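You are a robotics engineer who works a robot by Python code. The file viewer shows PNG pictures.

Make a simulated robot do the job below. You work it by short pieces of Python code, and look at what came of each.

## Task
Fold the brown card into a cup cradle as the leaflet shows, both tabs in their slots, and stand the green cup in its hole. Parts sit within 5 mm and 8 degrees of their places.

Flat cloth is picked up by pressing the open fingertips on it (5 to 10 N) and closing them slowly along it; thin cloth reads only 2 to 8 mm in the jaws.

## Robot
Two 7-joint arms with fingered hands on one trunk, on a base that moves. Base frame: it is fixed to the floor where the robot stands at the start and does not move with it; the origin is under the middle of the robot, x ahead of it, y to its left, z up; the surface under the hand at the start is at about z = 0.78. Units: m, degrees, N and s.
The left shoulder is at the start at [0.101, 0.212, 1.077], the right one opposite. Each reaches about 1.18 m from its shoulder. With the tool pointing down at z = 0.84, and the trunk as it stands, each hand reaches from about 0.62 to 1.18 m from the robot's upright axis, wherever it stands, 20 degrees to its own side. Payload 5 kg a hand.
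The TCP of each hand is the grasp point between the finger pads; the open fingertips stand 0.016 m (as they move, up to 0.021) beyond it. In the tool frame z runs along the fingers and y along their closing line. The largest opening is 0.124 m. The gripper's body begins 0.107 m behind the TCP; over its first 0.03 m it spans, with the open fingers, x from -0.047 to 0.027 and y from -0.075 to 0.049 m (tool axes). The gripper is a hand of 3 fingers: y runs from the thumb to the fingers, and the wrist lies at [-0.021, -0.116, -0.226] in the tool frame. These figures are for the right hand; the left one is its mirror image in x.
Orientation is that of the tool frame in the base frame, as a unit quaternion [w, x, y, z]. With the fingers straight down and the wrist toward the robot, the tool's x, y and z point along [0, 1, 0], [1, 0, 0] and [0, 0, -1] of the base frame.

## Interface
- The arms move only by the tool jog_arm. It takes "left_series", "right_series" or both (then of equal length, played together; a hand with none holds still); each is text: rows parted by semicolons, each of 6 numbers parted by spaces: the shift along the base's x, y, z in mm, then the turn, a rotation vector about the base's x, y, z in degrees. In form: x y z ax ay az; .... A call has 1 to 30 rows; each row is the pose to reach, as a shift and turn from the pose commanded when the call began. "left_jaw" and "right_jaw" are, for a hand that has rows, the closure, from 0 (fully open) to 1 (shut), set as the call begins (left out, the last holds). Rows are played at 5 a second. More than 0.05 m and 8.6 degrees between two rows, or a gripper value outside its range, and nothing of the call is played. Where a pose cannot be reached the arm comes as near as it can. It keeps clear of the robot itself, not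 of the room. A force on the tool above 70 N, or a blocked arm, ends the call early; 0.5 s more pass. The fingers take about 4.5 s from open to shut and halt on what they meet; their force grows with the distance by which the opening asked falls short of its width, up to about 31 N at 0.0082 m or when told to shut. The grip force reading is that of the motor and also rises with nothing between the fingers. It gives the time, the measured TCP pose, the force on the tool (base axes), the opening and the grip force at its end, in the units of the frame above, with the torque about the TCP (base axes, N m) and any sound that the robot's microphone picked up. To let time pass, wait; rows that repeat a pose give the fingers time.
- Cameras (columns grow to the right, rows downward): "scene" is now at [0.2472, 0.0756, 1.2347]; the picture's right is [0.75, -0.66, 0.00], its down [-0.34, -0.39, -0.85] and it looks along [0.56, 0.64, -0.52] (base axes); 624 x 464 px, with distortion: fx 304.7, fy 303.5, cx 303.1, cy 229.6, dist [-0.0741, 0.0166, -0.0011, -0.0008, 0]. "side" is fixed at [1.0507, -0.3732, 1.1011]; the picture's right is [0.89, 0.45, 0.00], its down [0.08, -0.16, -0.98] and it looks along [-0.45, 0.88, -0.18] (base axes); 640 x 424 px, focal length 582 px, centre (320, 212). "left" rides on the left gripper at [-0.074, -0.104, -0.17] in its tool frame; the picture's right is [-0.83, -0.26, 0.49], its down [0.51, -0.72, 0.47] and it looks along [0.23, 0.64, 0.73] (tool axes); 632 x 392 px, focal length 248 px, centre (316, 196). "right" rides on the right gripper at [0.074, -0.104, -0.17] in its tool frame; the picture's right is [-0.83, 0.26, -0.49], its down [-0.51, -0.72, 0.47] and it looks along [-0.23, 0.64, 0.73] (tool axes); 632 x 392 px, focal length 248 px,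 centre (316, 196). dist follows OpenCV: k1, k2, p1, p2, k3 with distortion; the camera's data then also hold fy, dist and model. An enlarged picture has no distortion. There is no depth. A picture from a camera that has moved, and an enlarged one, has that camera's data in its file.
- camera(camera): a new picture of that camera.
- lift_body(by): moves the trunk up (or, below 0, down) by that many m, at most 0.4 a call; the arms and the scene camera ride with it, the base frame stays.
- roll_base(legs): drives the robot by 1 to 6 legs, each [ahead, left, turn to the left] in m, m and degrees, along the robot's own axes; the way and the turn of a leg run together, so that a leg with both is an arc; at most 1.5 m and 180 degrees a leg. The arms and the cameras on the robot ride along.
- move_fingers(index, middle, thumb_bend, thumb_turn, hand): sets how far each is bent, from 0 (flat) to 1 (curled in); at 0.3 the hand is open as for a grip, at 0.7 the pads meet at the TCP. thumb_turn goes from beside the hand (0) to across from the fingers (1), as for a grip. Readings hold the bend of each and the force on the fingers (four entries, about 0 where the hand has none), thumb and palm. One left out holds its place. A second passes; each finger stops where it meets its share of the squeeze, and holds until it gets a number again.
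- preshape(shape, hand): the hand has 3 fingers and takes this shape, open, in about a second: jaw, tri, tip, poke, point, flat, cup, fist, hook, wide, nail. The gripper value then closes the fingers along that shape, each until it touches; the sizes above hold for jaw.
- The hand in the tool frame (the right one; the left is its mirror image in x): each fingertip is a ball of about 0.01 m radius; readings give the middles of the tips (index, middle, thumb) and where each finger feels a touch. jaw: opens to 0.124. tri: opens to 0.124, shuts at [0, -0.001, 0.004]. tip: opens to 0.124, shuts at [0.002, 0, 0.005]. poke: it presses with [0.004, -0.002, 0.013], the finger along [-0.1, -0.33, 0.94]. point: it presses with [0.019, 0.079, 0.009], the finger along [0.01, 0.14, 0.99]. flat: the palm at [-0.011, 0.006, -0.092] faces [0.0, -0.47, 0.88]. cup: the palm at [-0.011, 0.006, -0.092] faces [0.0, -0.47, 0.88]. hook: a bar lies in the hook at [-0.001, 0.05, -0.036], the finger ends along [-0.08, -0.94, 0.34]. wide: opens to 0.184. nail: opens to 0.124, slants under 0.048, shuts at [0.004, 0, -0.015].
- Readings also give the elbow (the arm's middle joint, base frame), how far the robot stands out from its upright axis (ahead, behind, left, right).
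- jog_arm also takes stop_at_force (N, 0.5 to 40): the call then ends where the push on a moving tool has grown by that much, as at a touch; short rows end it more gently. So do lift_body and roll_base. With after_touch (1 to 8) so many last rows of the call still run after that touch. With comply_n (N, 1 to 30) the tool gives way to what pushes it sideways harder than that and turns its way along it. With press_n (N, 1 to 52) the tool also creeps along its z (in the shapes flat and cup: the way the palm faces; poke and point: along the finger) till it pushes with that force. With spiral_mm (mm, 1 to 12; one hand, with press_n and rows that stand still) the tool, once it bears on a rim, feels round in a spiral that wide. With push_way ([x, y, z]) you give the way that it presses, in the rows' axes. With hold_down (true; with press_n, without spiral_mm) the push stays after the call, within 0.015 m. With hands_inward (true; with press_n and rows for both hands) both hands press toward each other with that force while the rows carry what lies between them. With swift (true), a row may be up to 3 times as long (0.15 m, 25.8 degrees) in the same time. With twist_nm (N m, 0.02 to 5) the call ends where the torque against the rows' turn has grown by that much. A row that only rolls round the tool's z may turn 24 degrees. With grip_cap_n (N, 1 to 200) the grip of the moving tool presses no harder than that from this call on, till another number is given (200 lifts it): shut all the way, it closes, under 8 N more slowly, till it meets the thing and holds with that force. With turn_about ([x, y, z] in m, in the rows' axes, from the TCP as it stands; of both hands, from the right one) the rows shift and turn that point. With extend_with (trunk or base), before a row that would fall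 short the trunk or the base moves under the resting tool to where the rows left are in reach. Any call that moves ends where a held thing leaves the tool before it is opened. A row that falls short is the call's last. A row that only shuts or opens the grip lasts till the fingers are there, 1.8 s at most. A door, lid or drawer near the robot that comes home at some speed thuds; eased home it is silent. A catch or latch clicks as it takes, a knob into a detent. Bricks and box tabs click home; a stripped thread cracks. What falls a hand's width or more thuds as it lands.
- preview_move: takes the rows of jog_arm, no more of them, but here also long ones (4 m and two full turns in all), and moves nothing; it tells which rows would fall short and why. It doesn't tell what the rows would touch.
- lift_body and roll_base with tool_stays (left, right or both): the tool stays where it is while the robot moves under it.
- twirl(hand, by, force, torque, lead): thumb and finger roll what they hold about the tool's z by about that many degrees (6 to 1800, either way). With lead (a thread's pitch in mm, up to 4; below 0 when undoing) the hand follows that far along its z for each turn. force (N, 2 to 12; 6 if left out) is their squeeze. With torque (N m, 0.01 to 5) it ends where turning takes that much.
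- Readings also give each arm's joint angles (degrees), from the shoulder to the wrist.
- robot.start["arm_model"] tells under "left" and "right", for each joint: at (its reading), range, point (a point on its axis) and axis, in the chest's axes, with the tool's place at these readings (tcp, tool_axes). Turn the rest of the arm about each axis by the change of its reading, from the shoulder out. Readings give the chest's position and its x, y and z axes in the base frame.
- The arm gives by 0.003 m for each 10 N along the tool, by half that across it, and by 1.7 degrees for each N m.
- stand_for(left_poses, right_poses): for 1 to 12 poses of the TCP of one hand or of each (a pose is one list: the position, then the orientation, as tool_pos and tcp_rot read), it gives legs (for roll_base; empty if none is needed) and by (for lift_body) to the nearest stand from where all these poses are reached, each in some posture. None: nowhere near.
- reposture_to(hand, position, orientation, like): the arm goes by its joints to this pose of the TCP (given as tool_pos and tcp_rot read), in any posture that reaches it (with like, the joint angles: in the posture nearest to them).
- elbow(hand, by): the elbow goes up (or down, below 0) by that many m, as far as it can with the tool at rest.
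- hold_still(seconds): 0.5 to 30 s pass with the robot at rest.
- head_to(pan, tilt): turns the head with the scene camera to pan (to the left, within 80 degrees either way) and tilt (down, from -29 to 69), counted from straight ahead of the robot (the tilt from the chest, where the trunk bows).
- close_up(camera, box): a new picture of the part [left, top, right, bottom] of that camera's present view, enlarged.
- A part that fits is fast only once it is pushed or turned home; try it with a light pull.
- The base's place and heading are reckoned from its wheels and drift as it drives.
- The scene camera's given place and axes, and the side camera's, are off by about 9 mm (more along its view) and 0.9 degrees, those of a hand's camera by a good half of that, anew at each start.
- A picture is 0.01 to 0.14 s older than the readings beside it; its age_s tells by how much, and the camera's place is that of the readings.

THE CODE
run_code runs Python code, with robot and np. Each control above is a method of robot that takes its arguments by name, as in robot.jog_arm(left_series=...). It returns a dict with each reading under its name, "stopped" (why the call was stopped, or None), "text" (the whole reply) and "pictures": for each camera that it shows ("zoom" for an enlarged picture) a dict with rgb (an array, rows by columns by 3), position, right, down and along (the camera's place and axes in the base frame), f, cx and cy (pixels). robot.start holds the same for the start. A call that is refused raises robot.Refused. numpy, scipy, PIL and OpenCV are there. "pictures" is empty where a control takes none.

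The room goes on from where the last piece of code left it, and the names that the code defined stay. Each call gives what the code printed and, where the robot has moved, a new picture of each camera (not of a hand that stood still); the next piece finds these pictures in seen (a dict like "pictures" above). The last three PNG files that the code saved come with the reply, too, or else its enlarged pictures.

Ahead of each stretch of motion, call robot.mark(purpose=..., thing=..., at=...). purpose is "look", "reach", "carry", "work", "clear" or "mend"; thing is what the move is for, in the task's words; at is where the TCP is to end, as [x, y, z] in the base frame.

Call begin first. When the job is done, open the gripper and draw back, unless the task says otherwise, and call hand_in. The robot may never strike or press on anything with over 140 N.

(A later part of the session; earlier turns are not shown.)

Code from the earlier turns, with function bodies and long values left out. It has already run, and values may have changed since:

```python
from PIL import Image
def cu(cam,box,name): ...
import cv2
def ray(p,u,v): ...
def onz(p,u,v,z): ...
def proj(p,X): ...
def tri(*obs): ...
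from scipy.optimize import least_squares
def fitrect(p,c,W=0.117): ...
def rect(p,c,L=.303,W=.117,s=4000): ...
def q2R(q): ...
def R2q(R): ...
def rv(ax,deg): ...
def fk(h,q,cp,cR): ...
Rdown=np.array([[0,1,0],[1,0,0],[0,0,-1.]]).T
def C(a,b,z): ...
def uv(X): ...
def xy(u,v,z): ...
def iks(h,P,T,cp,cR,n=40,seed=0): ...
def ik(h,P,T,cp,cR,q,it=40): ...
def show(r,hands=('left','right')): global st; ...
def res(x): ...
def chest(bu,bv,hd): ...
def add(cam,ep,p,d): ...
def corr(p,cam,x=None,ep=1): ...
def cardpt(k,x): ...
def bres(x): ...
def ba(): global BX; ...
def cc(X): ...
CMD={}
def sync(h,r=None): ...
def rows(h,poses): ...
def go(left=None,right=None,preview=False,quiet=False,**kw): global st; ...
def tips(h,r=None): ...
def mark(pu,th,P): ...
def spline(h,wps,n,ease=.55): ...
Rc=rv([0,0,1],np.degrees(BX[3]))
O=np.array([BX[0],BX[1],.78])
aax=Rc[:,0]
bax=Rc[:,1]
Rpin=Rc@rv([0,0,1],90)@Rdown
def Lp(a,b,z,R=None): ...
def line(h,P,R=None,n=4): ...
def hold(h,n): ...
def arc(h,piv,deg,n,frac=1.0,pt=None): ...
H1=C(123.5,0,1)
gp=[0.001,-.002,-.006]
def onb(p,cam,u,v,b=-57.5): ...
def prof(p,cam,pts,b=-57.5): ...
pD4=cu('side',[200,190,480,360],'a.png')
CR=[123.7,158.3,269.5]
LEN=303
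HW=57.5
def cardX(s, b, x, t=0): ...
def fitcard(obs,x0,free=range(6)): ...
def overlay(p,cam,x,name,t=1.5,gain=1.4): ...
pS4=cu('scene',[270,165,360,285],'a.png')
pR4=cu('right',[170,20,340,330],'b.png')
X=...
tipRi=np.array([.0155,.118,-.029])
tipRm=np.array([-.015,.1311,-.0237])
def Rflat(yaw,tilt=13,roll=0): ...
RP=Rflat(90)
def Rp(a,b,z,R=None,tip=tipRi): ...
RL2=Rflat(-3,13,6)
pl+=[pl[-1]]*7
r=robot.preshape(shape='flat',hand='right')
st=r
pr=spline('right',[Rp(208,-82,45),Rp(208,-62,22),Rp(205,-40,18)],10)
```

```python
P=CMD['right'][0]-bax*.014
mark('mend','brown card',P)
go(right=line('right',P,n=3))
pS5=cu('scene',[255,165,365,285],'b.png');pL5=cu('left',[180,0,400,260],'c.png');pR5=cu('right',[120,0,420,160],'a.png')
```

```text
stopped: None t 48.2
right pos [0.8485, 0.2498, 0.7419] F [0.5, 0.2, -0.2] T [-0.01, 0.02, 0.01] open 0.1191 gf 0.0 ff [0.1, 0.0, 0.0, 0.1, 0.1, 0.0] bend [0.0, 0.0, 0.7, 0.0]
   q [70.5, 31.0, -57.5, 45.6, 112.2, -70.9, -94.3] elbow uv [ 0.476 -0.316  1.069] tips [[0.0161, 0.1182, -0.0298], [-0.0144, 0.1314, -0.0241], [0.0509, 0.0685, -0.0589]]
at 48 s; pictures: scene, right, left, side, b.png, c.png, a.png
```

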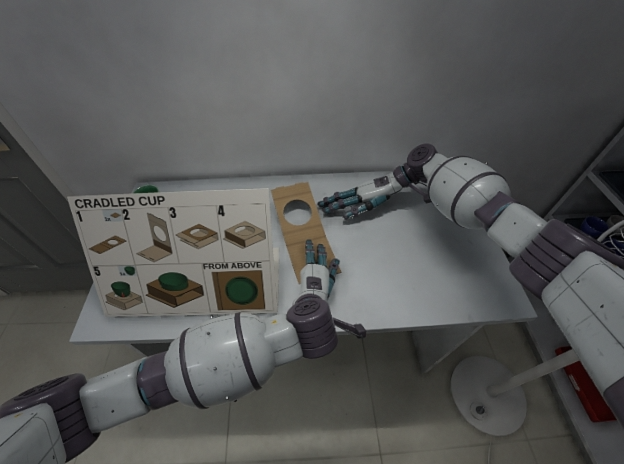

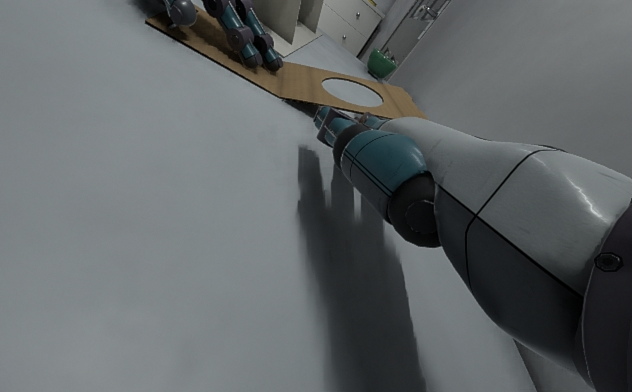

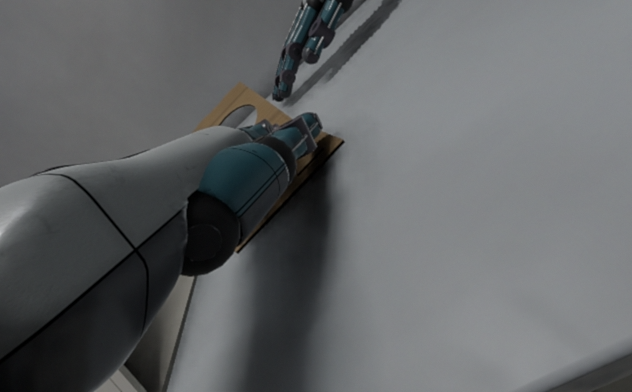

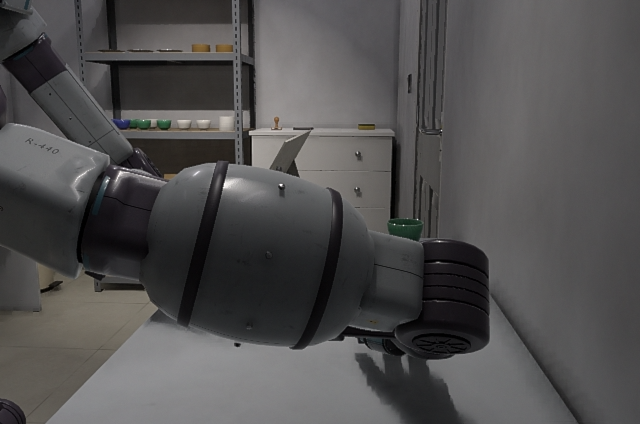

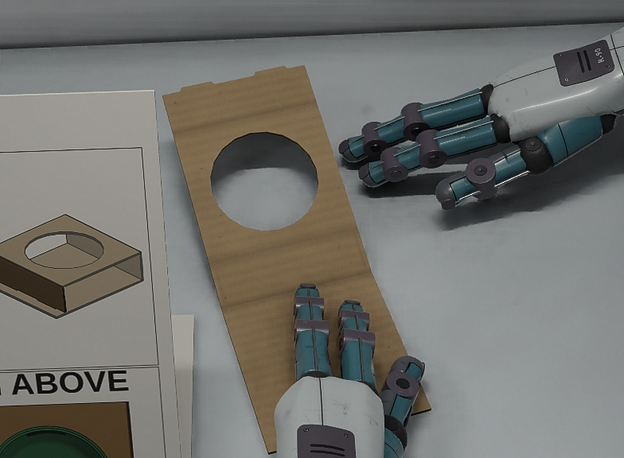

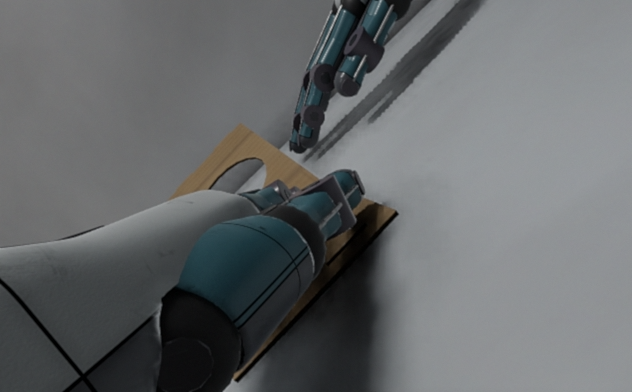

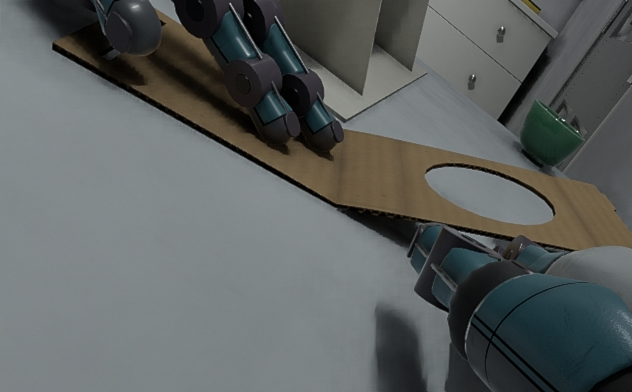

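```python
X=fitcard([(pS5,'scene',(303,HW,1.5),(163,96)),(pS5,'scene',(303,-HW,1.5),(304,65.5)),(pS5,'scene',(0,-HW,1.5),(430.5,408)),(pS5,'scene',(0,HW,1.5),(268,452)),
 (pL5,'left',(303,-HW,1.5),(240,124)),(pL5,'left',(0,-HW,1.5),(395.5,210)),(pR5,'right',(0,-HW,1.5),(54,42.5)),(pR5,'right',(123.7,-HW,1.5),(337,204)),(pR5,'right',(303,HW,1.5),(594,185))],[0,0,12,20,0,0])
overlay(pR5,'right',X,'b.png')
```

```text
card [-19.1   7.9  14.6  20.1  -0.   -2.5] res [ 0.2 -1.2  0.8 -0.6  1.8  0.9  1.7  0.9 -0.8 -2.4 -3.2  0.2 -0.9  3.5 -1.8  0.9 -4.1  0.9]
at 48 s; pictures: b.png
```

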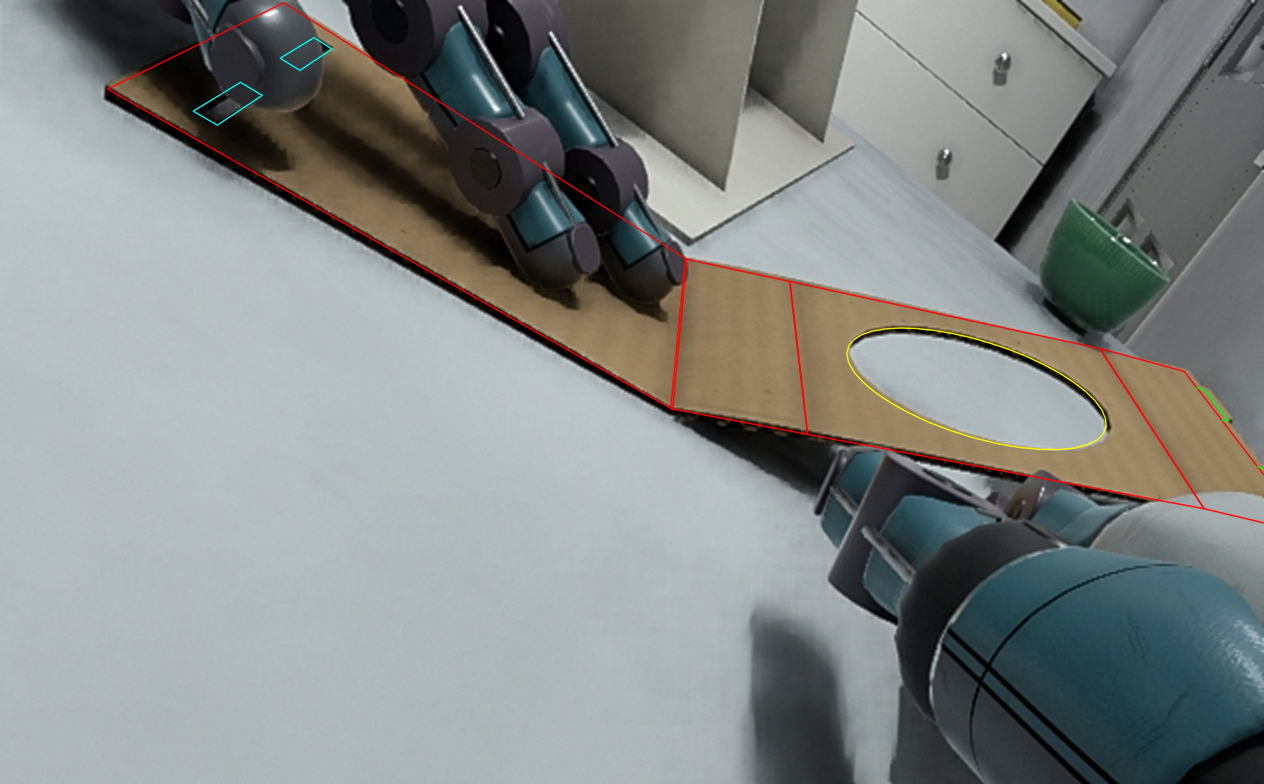

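```python
def reframe(x):
    global O,Rc,aax,bax
    On=cardX(0,0,x);On[2]=.78
    Rc=Rc@rv([0,0,1],x[2]);O=On;aax=Rc[:,0];bax=Rc[:,1]
    return np.r_[0,0,0,x[3:]]
Ltarget=Lp(92,3,-5,Rflat(-3,11,5))
X=reframe(X)
print([cc(t) for t in tips('right')],[cc(t) for t in tips('left')])
RP=Rflat(82,15,-5)
print('middle rel index',Rc.T@RP@(tipRm-tipRi)*1000,'thumb',Rc.T@RP@(np.array([.051,.0685,-.059])-tipRi)*1000)
pr=spline('right',[Rp(224,-78,14),Rp(228,-62,13.5),Rp(228,-44,13.5)],9)
pl=spline('left',[Ltarget],4);pl+=[pl[-1]]*5
mark('reach','brown card',pr[-1][0])
go(left=pl,right=pr)
print([cc(t) for t in tips('right')],[cc(t) for t in tips('left')])
pS5=cu('scene',[255,165,365,285],'b.png');pL5=cu('left',[200,40,360,160],'c.png')
```

```text
[array([203.4609, -86.6762,  17.8008]), array([236.5523, -80.6788,  15.3572]), array([ 155.8524, -131.1273,   34.6966])] [array([ 85.875 , -26.6806,  10.2845]), array([109.1126,  -2.7902,  11.2826]), array([ 23.3293, -47.0069,  22.0322])]
middle rel index [32.1894  9.6393  0.936 ] thumb [-44.151  -49.9191  13.0107]
stopped: None t 50.4
left pos [0.557, 0.3086, 0.7327] F [1.5, 0.3, 12.0] T [0.33, -1.07, 0.09] open 0.1191 gf 0.0 ff [4.8, 5.8, 0.1, 0.1, 0.0, 0.1] bend [0.0, 0.0, 0.32, 0.0]
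   q [47.2, 26.0, -75.0, 111.2, -15.8, -79.5, 71.0] elbow uv [0.328 0.504 0.931] tips [[-0.0157, 0.1185, -0.0316], [0.0149, 0.1328, -0.0254], [-0.0525, 0.069, -0.0585]]
   left_touch [[-0.0169, 0.1165, -0.0234], [0.0149, 0.1302, -0.0175], None]
right pos [0.8557, 0.3084, 0.734] F [0.2, 0.2, -0.2] T [-0.03, 0.0, -0.01] open 0.1191 gf 0.0 ff [0.0, 0.0, 0.1, 0.1, 0.1, 0.1] bend [0.0, 0.0, 0.7, 0.0]
   q [74.0, 21.6, -55.6, 31.9, 111.0, -75.0, -106.6] elbow uv [ 0.514 -0.242  1.075] tips [[0.0161, 0.1182, -0.0298], [-0.0144, 0.1314, -0.0241], [0.0509, 0.0685, -0.0589]]
[array([226.8142, -44.3456,  12.0347]), array([259.0904, -34.5953,  12.436 ]), array([183.3877, -94.2521,  24.3399])] [array([ 87.7657, -27.6957,  10.6225]), array([111.6392,  -3.0113,  10.7812]), array([ 24.3574, -47.4911,  21.3753])]
at 50 s; pictures: scene, right, side, b.png, c.png
```

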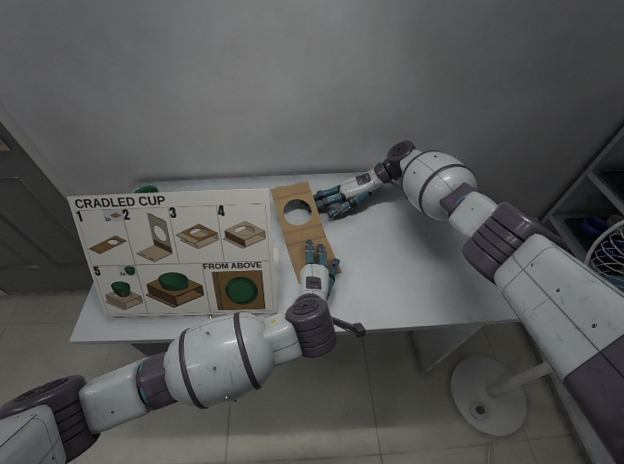

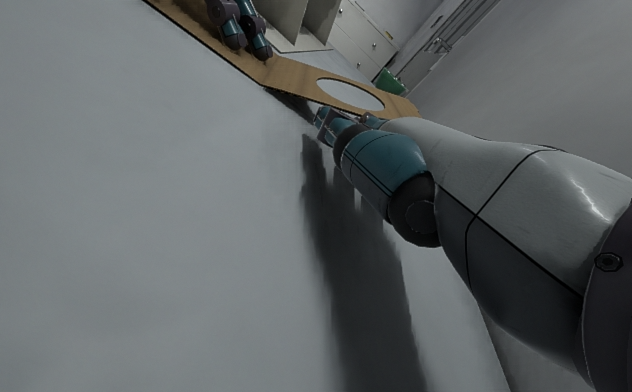

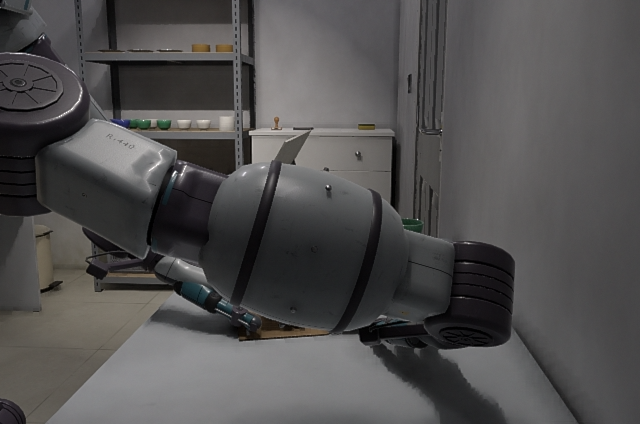

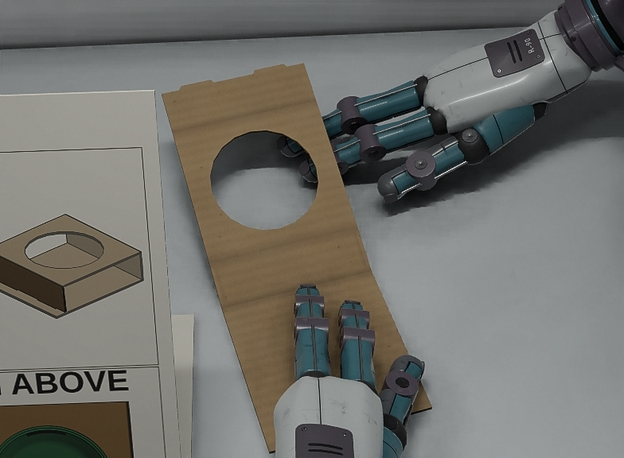

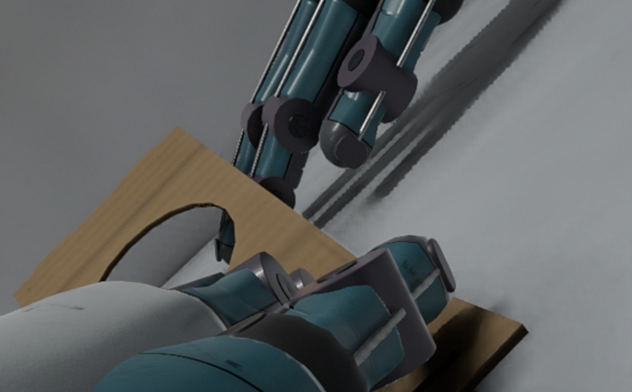

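```python
def polar(ph,rho): return 123.7+rho*np.cos(np.radians(ph)),1+rho*np.sin(np.radians(ph))
pr=[]
for t in np.arange(1,21)/20:
    t=.6*t+.4*(.5-.5*np.cos(np.pi*t))
    a,z=polar(7+91*t,105-14*t);pr.append(Rp(a,-44,z,Rflat(82+8*t,15,-5+5*t)))
mark('work','brown card',pr[-1][0])
r=go(right=pr+[pr[-1]]*3);print(Rc.T@r['right_mean force'],r['left_force'],r['left_touch'])
print([cc(t) for t in tips('right')])
pS6=cu('scene',[255,165,365,285],'b.png');pL6=cu('left',[130,0,370,200],'c.png');pR6=cu('right',[130,0,400,220],'a.png')
```

```text
stopped: None t 55.7
right pos [0.7693, 0.2468, 0.8116] F [0.6, 1.1, -0.3] T [0.01, 0.1, -0.1] open 0.0001 gf 0.1 ff [0.8, 0.0, 0.0, 0.0, 0.0, 0.0] bend [0.0, 0.0, 0.7, 0.0]
   q [69.1, 37.9, -57.7, 64.6, 113.2, -78.2, -91.3] elbow uv [ 0.449 -0.363  1.081] tips [[0.0163, 0.1182, -0.0297], [-0.0144, 0.1314, -0.0241], [0.0509, 0.0685, -0.0589]]
   right_touch [[0.023, 0.1167, -0.0269], None, None]
[ 0.6467 -0.0654  0.38  ] [1.9, 0.7, 11.8] [[-0.0166, 0.1172, -0.0229], [0.0151, 0.1308, -0.0179], None]
[array([110.4053, -44.6989,  91.0987]), array([141.1569, -30.6099,  89.1161]), array([  75.6073, -100.1638,  106.3512])]
at 56 s; pictures: scene, right, side, b.png, c.png, a.png
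```

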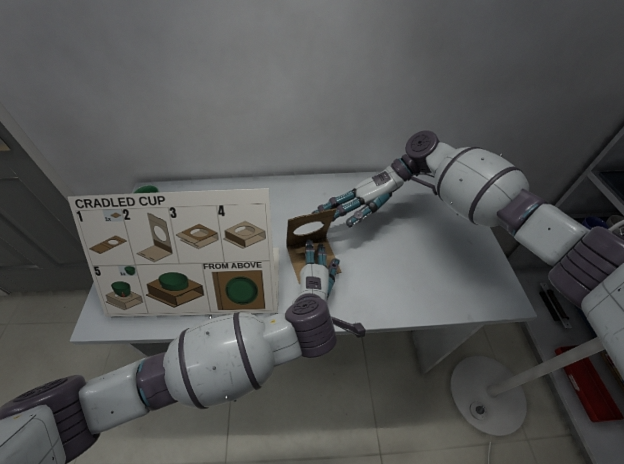

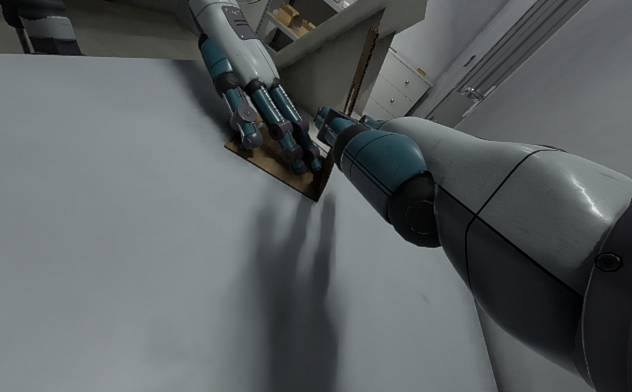

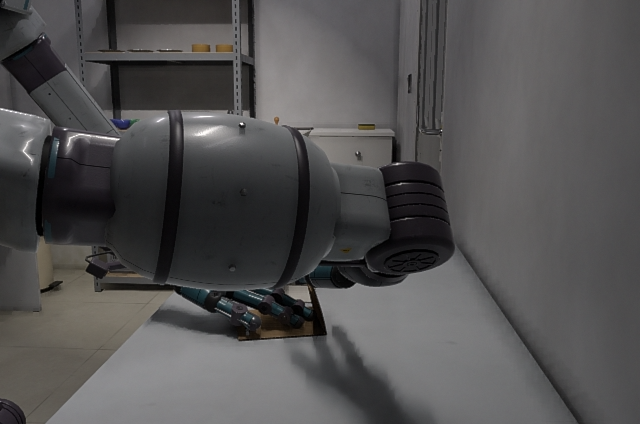

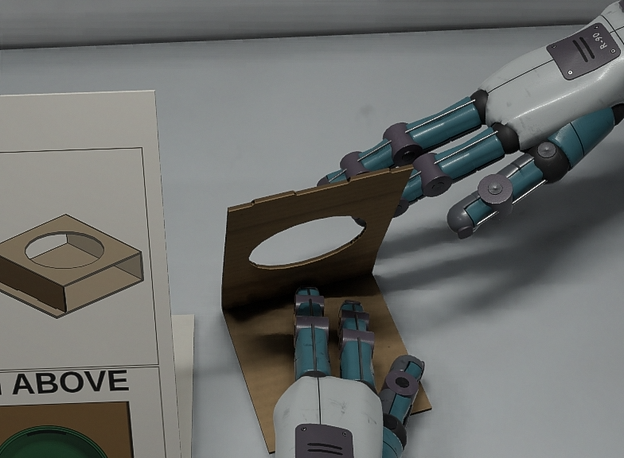

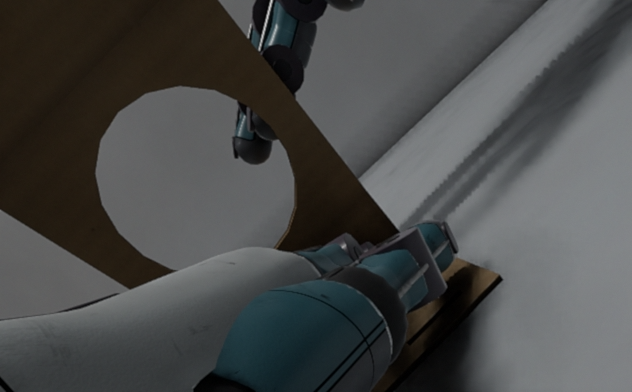

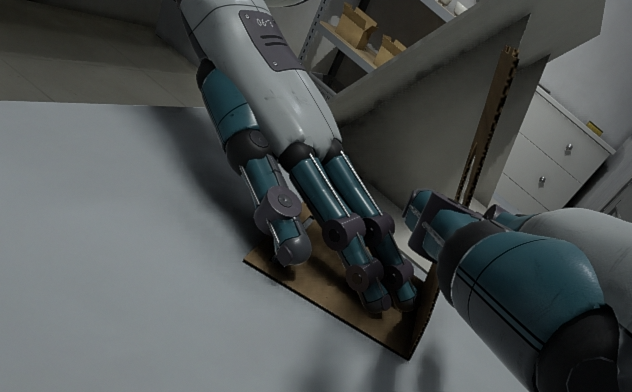

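```python
prof(pR6,'right',[(244,261),(408,358),(438,291),(470,200),(515,52)])
pD6=cu('side',[230,270,350,350],'d.png')
pr=[]
for t in np.arange(1,8)/7:
    a,z=polar(98-30*t,91+5*t);pr.append(Rp(a,-44,z,Rflat(90,15,0)))
mark('work','brown card',pr[-1][0])
r=go(right=pr+[pr[-1]]*3);print(Rc.T@r['right_mean force'])
pR7=cu('right',[130,0,400,220],'a.png');pD7=cu('side',[230,270,350,350],'b.png')
```

```text
pts [[1.7, -0.8], [125.5, 0.4], [111.9, 55.5], [93.8, 111.0], [69.9, 174.7]]
len [123.8  56.7  58.4  68.1] ang [  0.6 103.8 108.1 110.6]
stopped: None t 58.7
right pos [0.8081, 0.275, 0.8114] F [0.2, 1.0, 0.5] T [-0.05, 0.04, -0.05] open 0.0001 gf 0.0 ff [0.4, 0.1, 0.0, 0.1, 0.0, 0.0] bend [0.0, 0.0, 0.7, 0.0]
   q [73.7, 31.3, -58.9, 51.9, 112.9, -81.3, -95.7] elbow uv [ 0.489 -0.315  1.089] tips [[0.0159, 0.1192, -0.0297], [-0.0144, 0.1314, -0.0241], [0.0509, 0.0685, -0.0589]]
[ 0.4447  0.1326 -0.14  ]
at 59 s; pictures: scene, right, side, d.png, a.png, b.png
```

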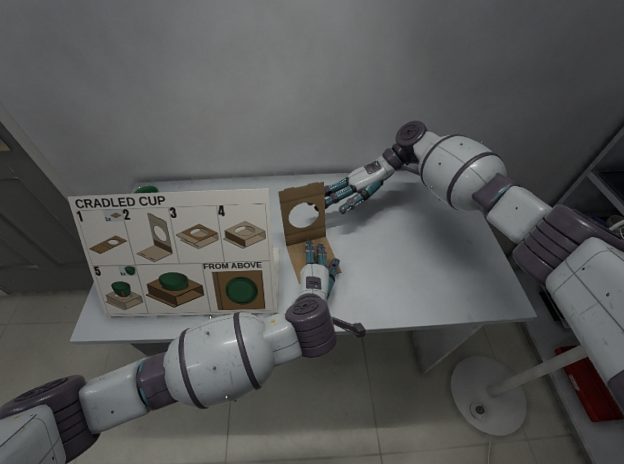

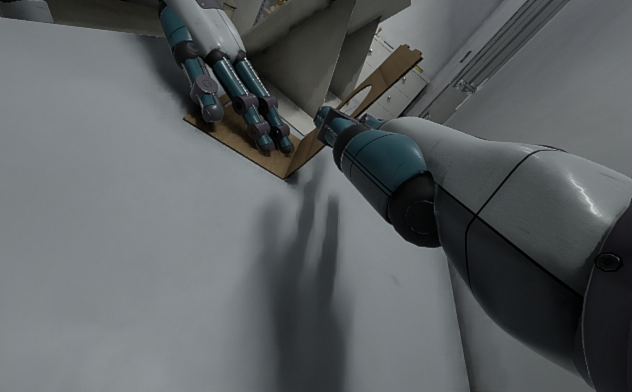

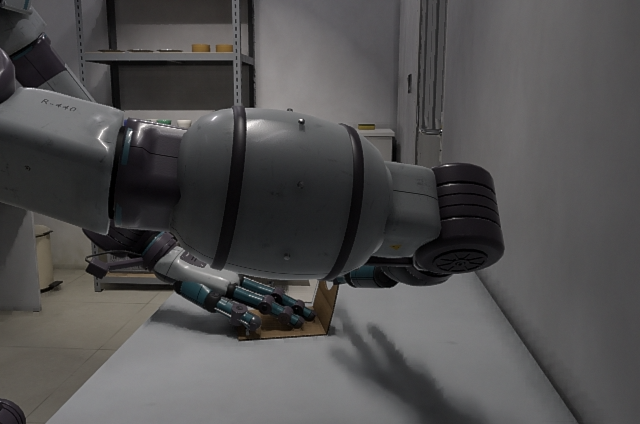

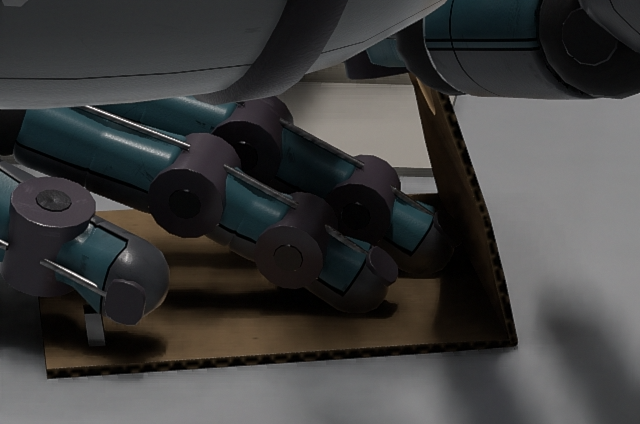

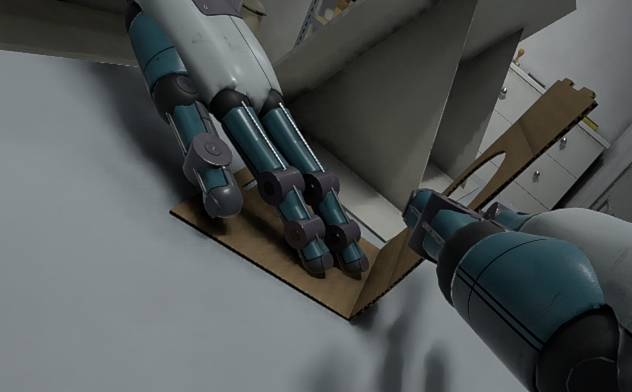

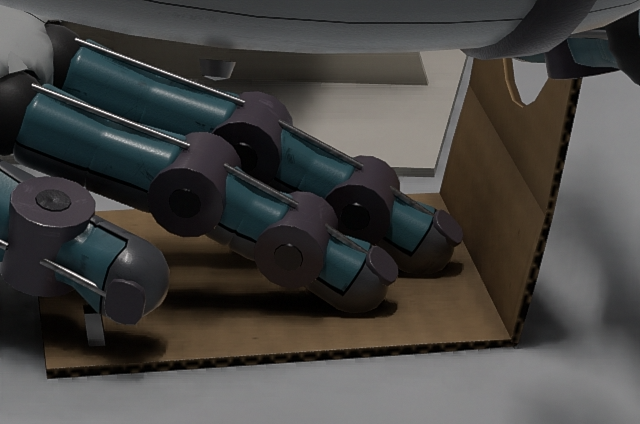

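```python
prof(pD6,'side',[(47,373),(515,342),(494,210),(450,103)])
prof(pD7,'side',[(47,373),(515,342),(549,211),(576,82)])
for s in(1,2,2):
    r=robot.hold_still(seconds=s);st=r;print(r['clock'],Rc.T@r['right_mean force'],r['right_finger forces'],r['right_ft_torque'],r['left_mean force'])
pD8=cu('side',[230,270,350,350],'b.png')
```

```text
pts [[0.2, 2.1], [124.0, 2.1], [118.2, 39.4], [106.4, 69.5]]
len [123.7  37.8  32.3] ang [ -0.   98.8 111.4]
pts [[0.2, 2.1], [124.0, 2.1], [133.0, 38.2], [140.0, 73.5]]
len [123.7  37.2  35.9] ang [-0.  76.  78.7]
59.7 [ 0.0364 -0.2376  0.01  ] [0.4, 0.1, 0.1, 0.0, 0.0, 0.0] [-0.02, 0.04, -0.02] [1.63, 0.56, 11.55]
61.7 [ 0.4058 -0.1739 -0.04  ] [0.4, 0.0, 0.0, 0.1, 0.0, 0.0] [0.02, 0.0, -0.02] [1.74, 0.76, 11.13]
63.7 [ 0.1585 -0.2404 -0.24  ] [0.3, 0.1, 0.1, 0.0, 0.1, 0.0] [-0.01, 0.0, -0.03] [1.26, 0.45, 11.37]
at 64 s; pictures: scene, right, side, b.png
```

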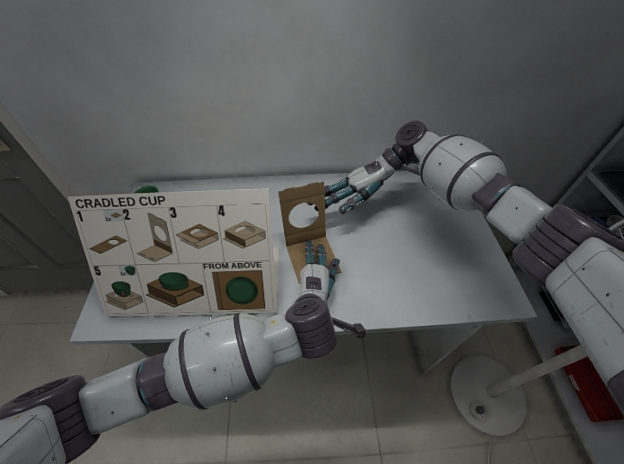

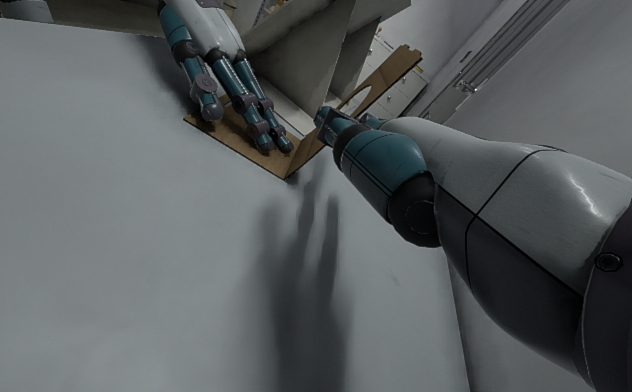

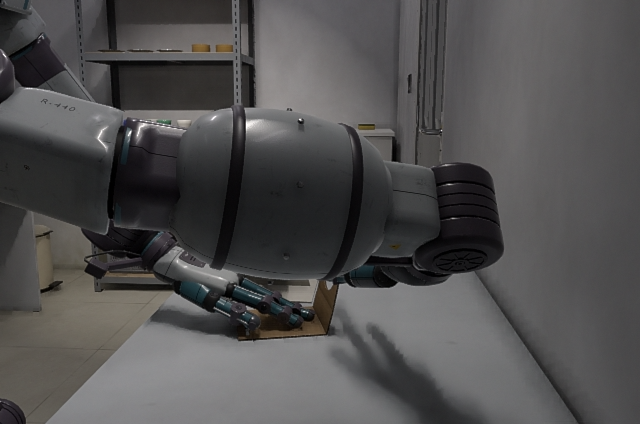

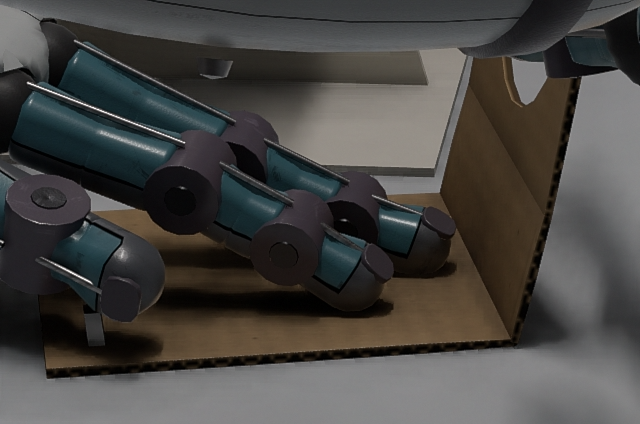

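```python
print([cc(t) for t in tips('left')],st['left_touch'],st['left_finger forces'])
def ball(th1,psi,r,off=12):
    t=np.radians(th1);p=np.radians(psi)
    return 123.7+34.6*np.cos(t)+r*np.cos(p)+off*np.sin(p),1+34.6*np.sin(t)+r*np.sin(p)-off*np.cos(p)
pr=[]
for t in np.arange(1,7)/6:
    a,z=polar(68+30*t,96-5*t);pr.append(Rp(a,-44-t,z,Rflat(90,15,0)))
for t in np.arange(1,11)/10:
    a,z=ball(99,111+44*t,55-7*t,13-t);pr.append(Rp(a,-45-t,z,Rflat(90,15,0)))
mark('work','brown card',pr[-1][0])
r=go(right=pr)
print([cc(t) for t in tips('right')],r['left_force'],r['left_touch'],r['left_finger forces'])
pR8=cu('right',[130,0,400,220],'a.png');pD8=cu('side',[200,250,350,350],'b.png');pS8=cu('scene',[255,185,365,305],'c.png')
```

```text
[array([ 86.1141, -28.2436,  10.4101]), array([107.7575,  -3.0326,   9.8392]), array([ 22.0288, -47.8416,  23.841 ])] [[-0.0167, 0.1156, -0.0216], [0.0143, 0.1288, -0.0159], None] [1.5, 11.4, 0.0, 0.0, 0.0, 0.0]
stopped: None t 67.5
right pos [0.7449, 0.2277, 0.7865] F [-1.0, 1.2, 3.3] T [0.12, 0.25, -0.04] open 0.1189 gf 0.1 ff [2.5, 0.0, 0.1, 0.0, 0.1, 0.0] bend [0.0, 0.0, 0.7, 0.0]
   q [65.6, 40.3, -57.8, 67.9, 113.9, -76.1, -92.6] elbow uv [ 0.43  -0.381  1.071] tips [[0.0169, 0.1191, -0.0296], [-0.0144, 0.1314, -0.0241], [0.0509, 0.0685, -0.0589]]
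   right_touch [[0.0213, 0.1163, -0.0245], None, None]
[array([ 78.767 , -45.16  ,  66.8346]), array([110.1071, -31.9352,  64.8016]), array([  44.5995, -101.6404,   81.5787])] [-1.0, -1.7, 12.0] [[-0.0169, 0.1176, -0.0226], [0.0166, 0.1341, -0.0194], None] [4.2, 23.1, 0.1, 0.0, 0.1, 0.0]
at 68 s; pictures: scene, right, left, side, a.png, b.png, c.png
```

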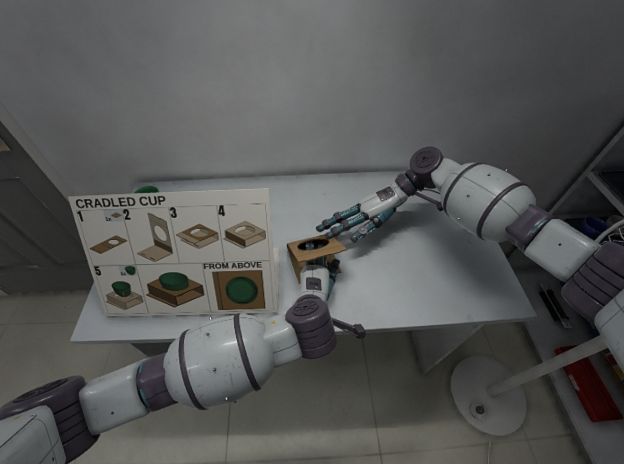

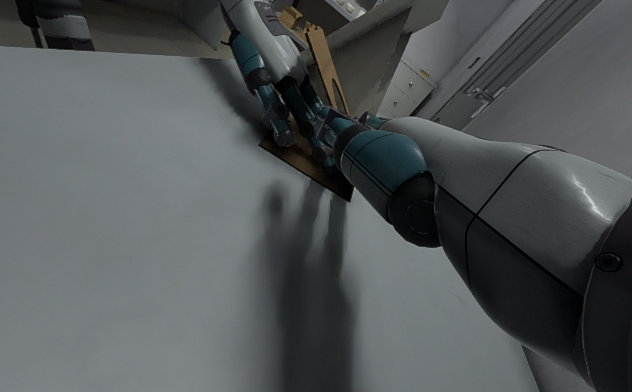

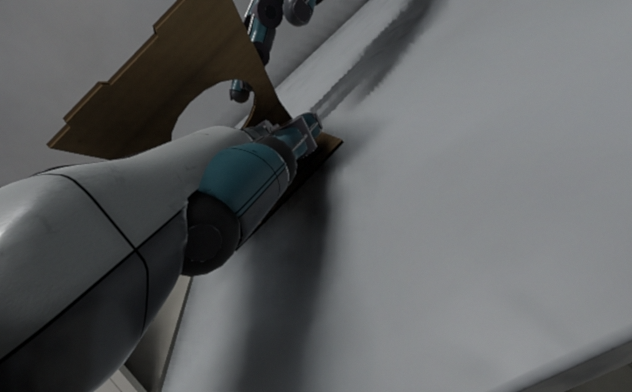

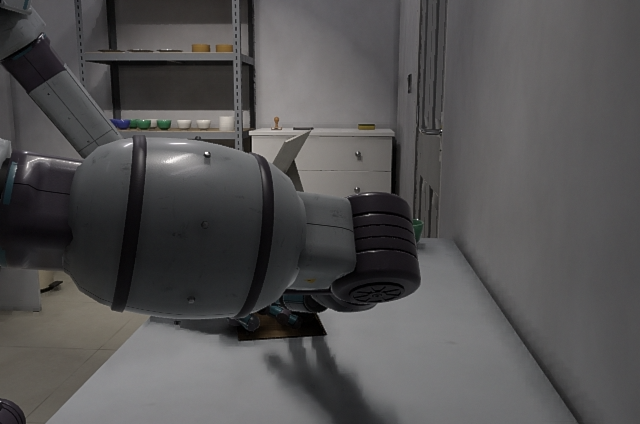

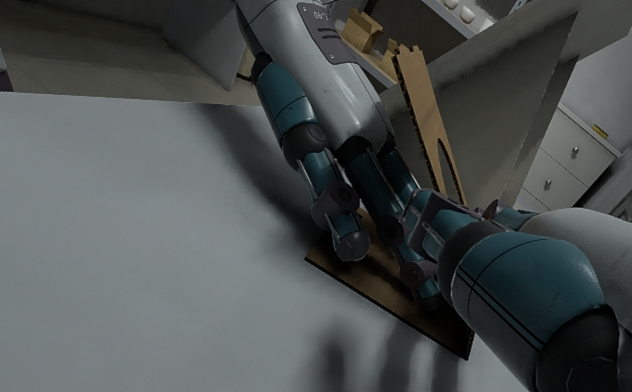

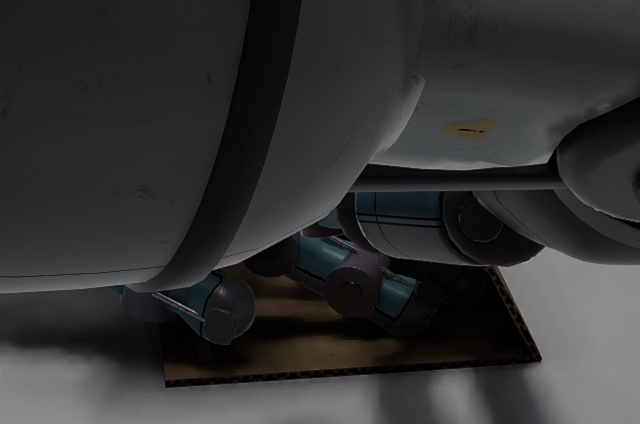

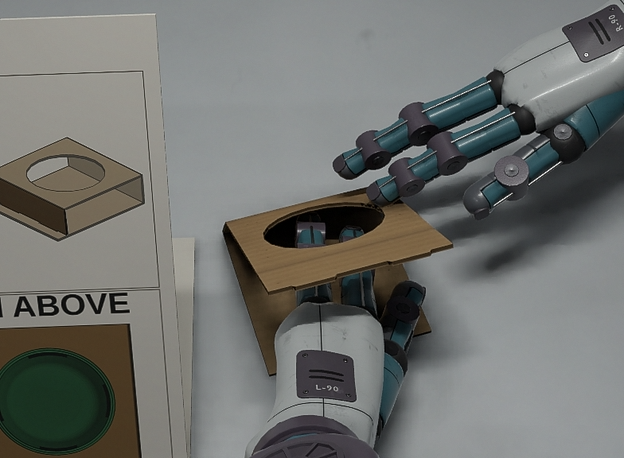

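```python
prof(pD8,'side',[(165,383),(539,359),(495,270)])
prof(pR8,'right',[(305,258),(467,358),(441,187),(394,57)])
X=fitcard([(pD8,'side',(0,-HW,0),(165,383)),(pD8,'side',(123.7,-HW,0),(539,359)),(pR8,'right',(303,-HW,0),(394,57)),(pS8,'scene',(303,HW,-1.5),(269,291)),(pS8,'scene',(303,-HW,-1.5),(453.5,244)),(pS8,'scene',(158.3,HW,-1.5),(224,222.5)),(pS8,'scene',(0,HW,1.5),(269,373)),(pS8,'scene',(0,-HW,1.5),(431,330))],[0,0,0,110,35,0])
overlay(pS8,'scene',X,'a.png',t=-1.5)
print([cc(t) for t in tips('left')])
```

```text
pts [[0.2, 2.2], [123.8, 1.9], [108.9, 34.0]]
len [123.6  35.4] ang [ -0.2 114.9]
pts [[0.8, 0.6], [125.0, 1.7], [44.6, 83.4], [-8.0, 118.8]]
len [124.2 114.6  63.4] ang [  0.5 134.6 146. ]
card [  0.3   1.5   0.2 119.6  22.9   1.7] res [ 0.4  0.9  0.1  0.3 -1.7  0.9 -0.7 -3.  -1.  -3.6  0.5  1.7 -0.3  2.1 -0.5  1.1]
[array([ 84.6951, -28.4961,  10.2449]), array([107.4974,  -1.5804,   9.9622]), array([ 21.9638, -47.2197,  22.4961])]
at 68 s; pictures: a.png
```

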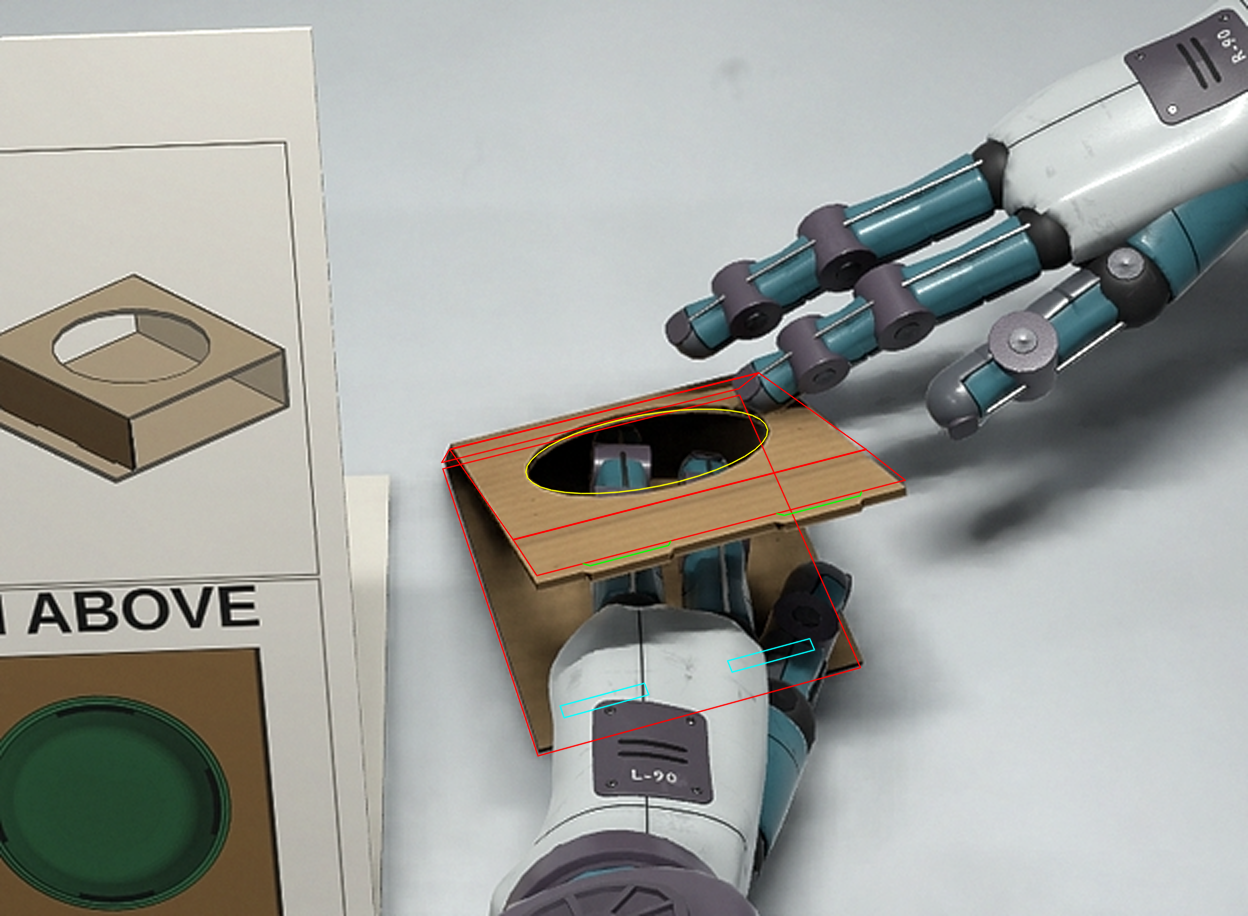

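```python
RF=Rflat(90,15,0)
pr=spline('right',[Rp(108,-45,89,RF),Rp(128,-45,93,RF),Rp(140,-50,92,RF),Rp(143,-75,88,RF),Rp(130,-95,78,RF)],14)
mark('clear','brown card',pr[-1][0])
go(right=pr)
pR9=cu('right',[130,0,400,220],'a.png');pD9=cu('side',[200,230,380,350],'b.png')
```

```text
stopped: None t 71.1
right pos [0.8142, 0.2172, 0.7987] F [0.5, -0.3, -0.1] T [0.02, -0.02, -0.05] open 0.0 gf 0.0 ff [0.1, 0.0, 0.0, 0.0, 0.0, 0.0] bend [0.0, 0.0, 0.7, 0.0]
   q [71.5, 35.2, -57.0, 52.6, 113.3, -83.3, -98.8] elbow uv [ 0.468 -0.345  1.089] tips [[0.016, 0.1189, -0.031], [-0.0144, 0.1314, -0.0241], [0.0509, 0.0685, -0.0589]]
at 71 s; pictures: scene, right, side, a.png, b.png
```

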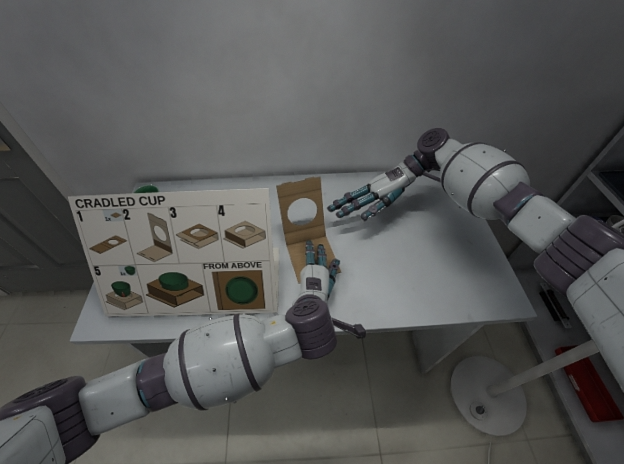

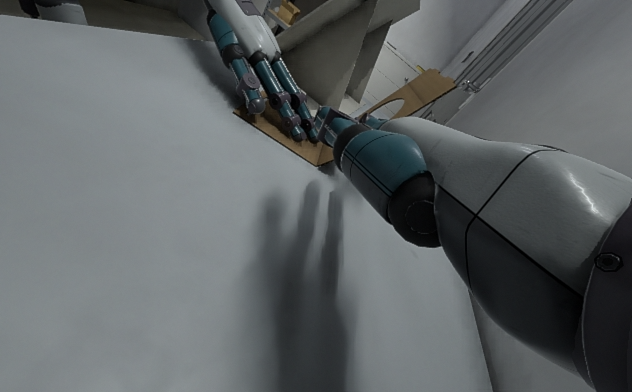

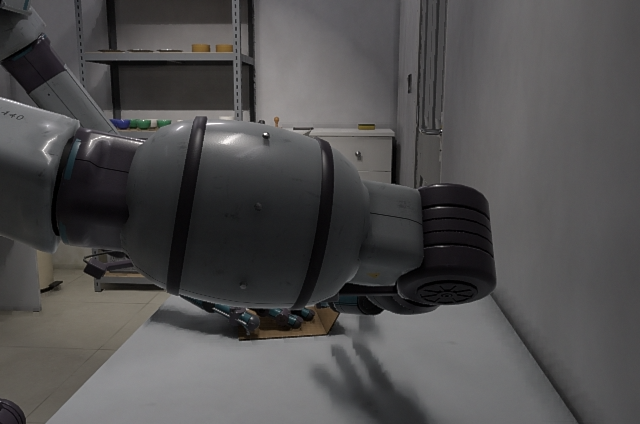

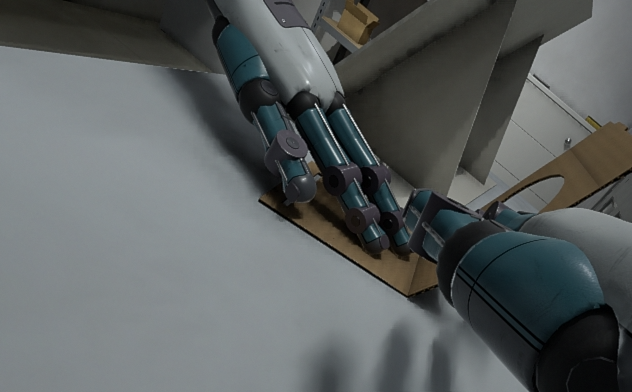

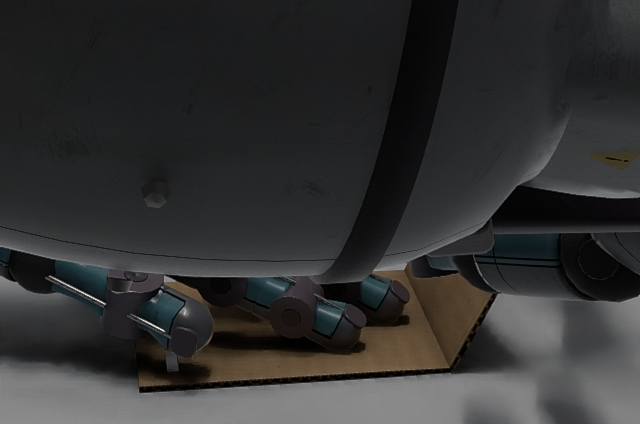

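```python
prof(pD9,'side',[(139,389),(452,370),(494,295)])
pR9=cu('right',[220,50,480,200],'a.png');pS9=cu('scene',[255,165,365,285],'b.png');pL9=cu('left',[130,0,370,200],'c.png')
print(robot.camera(camera='side')['text'])
```

```text
pts [[0.6, 2.5], [124.8, 1.7], [141.7, 32.2]]
len [124.2  34.9] ang [-0.4 61. ]
taken
at 71 s; pictures: a.png, b.png, c.png
```

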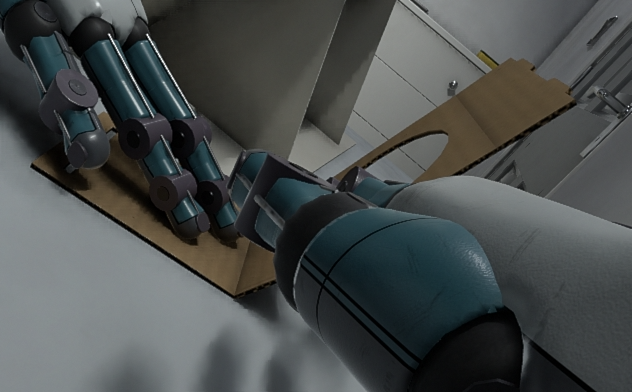

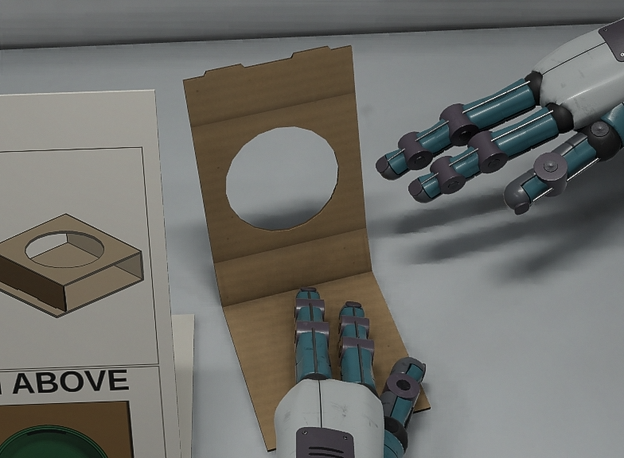

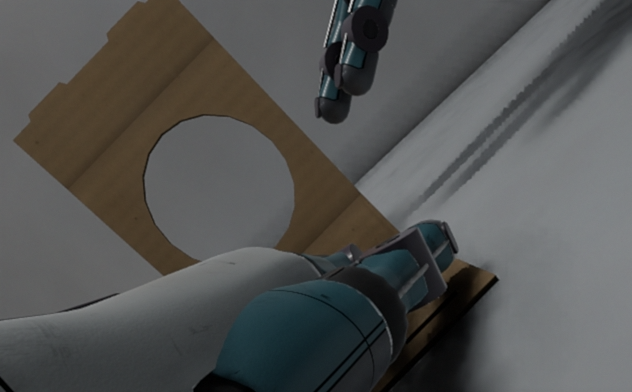

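```python
X=fitcard([(pD9,'side',(0,-HW,0),(139,389)),(pD9,'side',(123.7,-HW,0),(452,370)),(pR9,'right',(303,-HW,1.5),(575,100)),(pR9,'right',(269.5,-HW,1.5),(497,147)),
(pS9,'scene',(303,HW,1.5),(183,80)),(pS9,'scene',(303,-HW,1.5),(351,46)),(pS9,'scene',(158.3,HW,1.5),(214,263)),(pS9,'scene',(158.3,-HW,1.5),(366,228)),(pS9,'scene',(123.7,HW,1.5),(222,306)),(pS9,'scene',(123.7,-HW,1.5),(372,271)),(pS9,'scene',(0,HW,1.5),(267,449)),(pS9,'scene',(0,-HW,1.5),(430,406)),(pL9,'left',(303,HW,1.5),(14,141)),(pL9,'left',(269.5,HW,1.5),(68,188))],[0,0,0,60,5,0])
overlay(pS9,'scene',X,'a.png');overlay(pR9,'right',X,'b.png')
```

```text
card [ 3.   0.3 -0.8 64.   5.5  1.3] res [ 1.8  0.7  1.2  0.7 -6.   6.5 -3.3  5.3  0.8 -2.   0.7 -1.4 -0.   1.2  0.3  1.6 -1.  -1.4 -1.4 -1.3 -1.4 -0.5 -1.5  0.6 -2.6 -4.8 -4.3 -2.4]
at 71 s; pictures: a.png, b.png
```

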